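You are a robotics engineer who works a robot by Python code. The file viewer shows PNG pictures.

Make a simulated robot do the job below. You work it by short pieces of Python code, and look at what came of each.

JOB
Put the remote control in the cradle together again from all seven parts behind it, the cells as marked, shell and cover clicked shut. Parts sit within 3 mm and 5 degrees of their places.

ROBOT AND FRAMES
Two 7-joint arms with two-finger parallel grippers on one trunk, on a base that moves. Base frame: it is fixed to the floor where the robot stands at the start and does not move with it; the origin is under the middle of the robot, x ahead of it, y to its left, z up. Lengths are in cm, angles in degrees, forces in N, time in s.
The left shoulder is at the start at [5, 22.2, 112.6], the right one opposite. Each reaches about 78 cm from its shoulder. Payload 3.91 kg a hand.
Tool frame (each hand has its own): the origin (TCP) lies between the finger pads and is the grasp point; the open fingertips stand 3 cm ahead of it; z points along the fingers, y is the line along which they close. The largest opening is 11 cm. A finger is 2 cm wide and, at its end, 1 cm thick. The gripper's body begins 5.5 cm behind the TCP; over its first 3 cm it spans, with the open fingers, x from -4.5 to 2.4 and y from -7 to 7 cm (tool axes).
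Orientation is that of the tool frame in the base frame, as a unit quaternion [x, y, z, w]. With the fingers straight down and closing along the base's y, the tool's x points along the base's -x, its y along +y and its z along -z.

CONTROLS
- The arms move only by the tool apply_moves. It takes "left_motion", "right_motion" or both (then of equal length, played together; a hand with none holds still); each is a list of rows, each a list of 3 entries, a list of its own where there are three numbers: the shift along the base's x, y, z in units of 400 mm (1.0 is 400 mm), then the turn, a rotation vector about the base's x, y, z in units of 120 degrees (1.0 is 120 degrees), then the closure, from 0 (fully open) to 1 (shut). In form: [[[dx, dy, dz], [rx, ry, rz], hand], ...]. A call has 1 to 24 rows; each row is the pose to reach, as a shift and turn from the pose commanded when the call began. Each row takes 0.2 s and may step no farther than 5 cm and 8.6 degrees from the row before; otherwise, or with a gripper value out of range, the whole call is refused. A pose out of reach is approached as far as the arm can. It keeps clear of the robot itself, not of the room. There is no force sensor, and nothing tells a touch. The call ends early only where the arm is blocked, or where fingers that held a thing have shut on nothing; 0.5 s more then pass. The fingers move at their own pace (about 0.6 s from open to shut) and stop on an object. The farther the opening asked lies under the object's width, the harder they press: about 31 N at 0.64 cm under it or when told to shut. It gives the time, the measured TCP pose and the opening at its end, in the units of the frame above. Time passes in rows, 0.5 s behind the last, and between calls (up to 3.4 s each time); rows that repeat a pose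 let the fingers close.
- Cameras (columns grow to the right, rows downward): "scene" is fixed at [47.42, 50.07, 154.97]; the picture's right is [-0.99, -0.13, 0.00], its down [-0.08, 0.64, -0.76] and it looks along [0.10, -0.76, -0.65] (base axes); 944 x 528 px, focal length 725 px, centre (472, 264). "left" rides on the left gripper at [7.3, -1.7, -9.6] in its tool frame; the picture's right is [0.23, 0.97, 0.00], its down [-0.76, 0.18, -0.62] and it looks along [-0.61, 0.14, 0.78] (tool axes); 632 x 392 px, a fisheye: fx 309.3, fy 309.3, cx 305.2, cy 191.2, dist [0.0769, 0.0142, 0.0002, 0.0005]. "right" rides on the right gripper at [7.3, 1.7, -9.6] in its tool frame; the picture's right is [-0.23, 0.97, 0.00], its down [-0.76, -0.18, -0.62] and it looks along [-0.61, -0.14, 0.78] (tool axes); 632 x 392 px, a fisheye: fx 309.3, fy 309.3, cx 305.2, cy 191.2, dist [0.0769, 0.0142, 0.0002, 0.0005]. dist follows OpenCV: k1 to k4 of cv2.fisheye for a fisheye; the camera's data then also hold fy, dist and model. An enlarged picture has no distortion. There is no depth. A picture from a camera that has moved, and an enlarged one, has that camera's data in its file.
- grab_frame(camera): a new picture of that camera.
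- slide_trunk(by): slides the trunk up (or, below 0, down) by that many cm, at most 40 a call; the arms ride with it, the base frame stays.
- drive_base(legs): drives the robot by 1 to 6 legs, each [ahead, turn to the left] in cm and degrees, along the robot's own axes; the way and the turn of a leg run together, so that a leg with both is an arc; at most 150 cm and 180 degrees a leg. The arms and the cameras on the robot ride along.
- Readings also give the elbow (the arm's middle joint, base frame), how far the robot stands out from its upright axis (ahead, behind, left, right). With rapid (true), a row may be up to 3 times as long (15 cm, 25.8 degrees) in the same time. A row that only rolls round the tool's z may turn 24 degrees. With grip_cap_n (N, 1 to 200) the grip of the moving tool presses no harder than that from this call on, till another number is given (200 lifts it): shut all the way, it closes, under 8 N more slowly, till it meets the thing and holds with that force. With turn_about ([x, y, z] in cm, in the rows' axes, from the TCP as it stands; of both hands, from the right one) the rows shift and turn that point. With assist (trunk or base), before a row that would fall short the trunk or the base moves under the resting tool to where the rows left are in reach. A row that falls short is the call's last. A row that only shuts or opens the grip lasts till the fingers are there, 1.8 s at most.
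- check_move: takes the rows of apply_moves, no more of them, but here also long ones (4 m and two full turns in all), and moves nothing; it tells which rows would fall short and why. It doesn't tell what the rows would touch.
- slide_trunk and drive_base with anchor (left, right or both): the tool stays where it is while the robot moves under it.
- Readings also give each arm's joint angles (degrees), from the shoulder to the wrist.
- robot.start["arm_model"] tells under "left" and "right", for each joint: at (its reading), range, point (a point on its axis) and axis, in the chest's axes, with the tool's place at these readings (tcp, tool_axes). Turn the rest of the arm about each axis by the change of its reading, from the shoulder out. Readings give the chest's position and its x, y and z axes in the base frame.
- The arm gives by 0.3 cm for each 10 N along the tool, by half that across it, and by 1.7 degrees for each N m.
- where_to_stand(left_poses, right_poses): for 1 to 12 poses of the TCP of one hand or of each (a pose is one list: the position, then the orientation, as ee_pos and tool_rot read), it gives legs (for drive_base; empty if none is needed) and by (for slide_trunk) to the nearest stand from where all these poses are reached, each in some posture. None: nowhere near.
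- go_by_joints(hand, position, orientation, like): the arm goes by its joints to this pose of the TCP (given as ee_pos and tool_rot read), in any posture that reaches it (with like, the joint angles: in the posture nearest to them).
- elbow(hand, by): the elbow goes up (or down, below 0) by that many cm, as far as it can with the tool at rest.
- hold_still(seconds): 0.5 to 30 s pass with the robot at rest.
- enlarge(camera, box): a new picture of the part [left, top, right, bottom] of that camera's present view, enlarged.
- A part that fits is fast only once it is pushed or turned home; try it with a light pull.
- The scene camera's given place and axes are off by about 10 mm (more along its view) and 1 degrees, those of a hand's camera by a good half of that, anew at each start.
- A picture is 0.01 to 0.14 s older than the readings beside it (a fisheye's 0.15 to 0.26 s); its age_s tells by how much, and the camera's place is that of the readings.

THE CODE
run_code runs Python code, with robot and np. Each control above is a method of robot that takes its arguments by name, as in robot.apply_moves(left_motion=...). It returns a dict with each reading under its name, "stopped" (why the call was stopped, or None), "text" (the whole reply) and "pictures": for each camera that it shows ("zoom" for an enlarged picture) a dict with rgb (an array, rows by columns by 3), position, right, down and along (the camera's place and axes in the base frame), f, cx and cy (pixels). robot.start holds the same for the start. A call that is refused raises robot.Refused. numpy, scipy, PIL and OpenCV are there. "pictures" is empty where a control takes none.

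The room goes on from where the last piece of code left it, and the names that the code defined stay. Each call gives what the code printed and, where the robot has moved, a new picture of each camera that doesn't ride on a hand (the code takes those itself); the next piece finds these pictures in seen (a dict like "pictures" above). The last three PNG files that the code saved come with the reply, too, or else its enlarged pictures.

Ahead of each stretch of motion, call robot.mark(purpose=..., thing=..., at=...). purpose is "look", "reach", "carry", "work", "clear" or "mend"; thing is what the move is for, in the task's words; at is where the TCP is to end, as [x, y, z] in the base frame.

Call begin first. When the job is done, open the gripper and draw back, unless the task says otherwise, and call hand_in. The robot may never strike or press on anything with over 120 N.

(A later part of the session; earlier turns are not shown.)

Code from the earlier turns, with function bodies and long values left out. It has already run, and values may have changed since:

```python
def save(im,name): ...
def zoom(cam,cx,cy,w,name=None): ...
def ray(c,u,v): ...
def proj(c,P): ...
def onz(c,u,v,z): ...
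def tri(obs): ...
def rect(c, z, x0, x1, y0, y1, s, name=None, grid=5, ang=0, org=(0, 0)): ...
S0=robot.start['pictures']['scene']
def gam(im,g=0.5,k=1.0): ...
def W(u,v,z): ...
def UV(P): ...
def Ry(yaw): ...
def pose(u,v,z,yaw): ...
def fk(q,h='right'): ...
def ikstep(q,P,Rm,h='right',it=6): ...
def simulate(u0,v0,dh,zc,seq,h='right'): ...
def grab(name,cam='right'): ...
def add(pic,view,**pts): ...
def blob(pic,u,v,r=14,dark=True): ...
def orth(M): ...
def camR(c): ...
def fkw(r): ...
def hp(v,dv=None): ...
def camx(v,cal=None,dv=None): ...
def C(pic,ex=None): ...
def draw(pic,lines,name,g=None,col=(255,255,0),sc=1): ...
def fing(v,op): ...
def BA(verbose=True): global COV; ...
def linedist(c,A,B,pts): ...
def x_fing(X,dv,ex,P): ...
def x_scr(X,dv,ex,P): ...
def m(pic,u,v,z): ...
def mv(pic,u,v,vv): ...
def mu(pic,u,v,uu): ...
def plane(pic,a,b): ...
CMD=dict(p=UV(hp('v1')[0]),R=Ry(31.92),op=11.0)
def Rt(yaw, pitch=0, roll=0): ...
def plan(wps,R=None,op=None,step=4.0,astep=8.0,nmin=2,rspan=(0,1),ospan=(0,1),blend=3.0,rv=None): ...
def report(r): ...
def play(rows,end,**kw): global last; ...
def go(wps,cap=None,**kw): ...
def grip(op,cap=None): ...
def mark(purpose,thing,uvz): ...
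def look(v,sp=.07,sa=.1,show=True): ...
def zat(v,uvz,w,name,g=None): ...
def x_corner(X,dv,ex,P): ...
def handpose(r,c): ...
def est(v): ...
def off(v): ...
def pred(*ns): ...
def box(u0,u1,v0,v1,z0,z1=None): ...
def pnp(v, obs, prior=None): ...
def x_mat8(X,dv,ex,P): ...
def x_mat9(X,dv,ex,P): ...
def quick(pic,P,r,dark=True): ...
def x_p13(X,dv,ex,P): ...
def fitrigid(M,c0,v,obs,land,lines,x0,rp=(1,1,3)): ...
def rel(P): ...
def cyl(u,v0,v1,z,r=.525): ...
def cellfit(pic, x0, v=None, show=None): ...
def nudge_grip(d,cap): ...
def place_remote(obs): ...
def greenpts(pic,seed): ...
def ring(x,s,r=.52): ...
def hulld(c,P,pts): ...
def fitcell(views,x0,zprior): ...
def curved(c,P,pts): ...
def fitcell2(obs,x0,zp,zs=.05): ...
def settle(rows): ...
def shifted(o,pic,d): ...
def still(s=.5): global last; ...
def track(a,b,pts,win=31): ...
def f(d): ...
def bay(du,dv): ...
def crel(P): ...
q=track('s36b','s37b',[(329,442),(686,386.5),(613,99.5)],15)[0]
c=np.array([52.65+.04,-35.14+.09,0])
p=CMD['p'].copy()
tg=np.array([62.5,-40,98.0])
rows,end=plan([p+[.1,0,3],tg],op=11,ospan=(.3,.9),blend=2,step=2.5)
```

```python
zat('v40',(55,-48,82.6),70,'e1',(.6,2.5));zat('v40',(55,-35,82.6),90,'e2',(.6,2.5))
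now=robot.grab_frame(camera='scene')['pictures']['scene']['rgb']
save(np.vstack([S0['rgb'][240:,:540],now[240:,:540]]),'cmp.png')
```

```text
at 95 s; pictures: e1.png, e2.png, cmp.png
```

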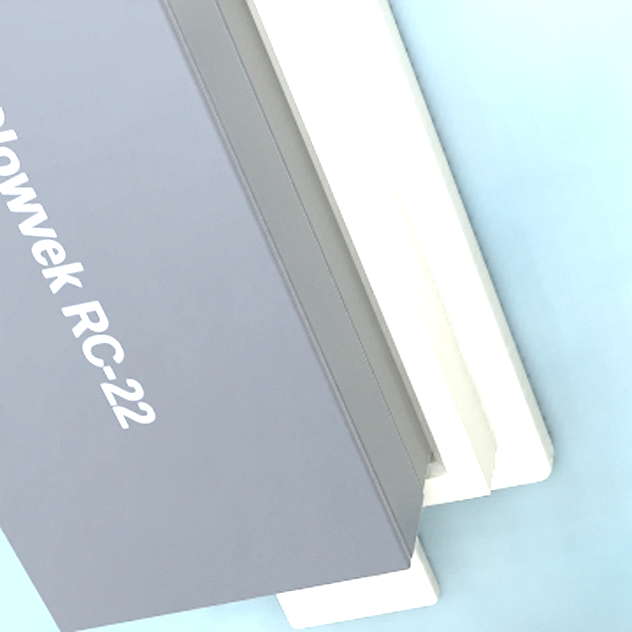

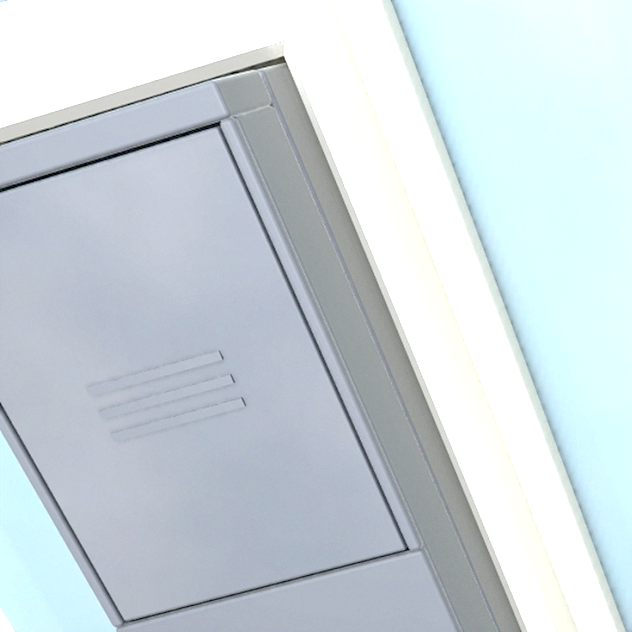

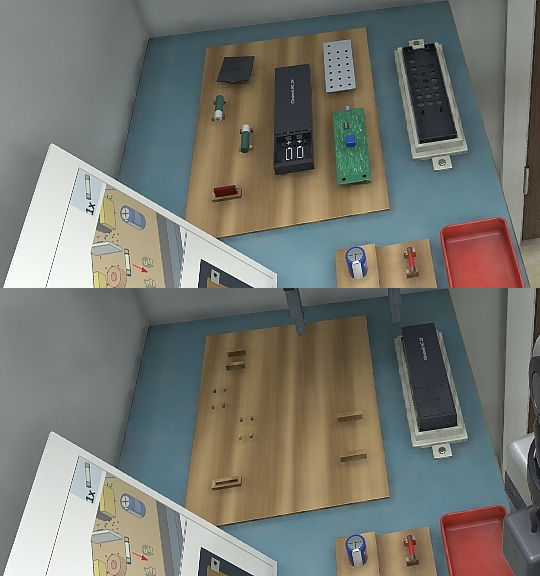

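Request:
hand_in()

```text
Handed in.
```

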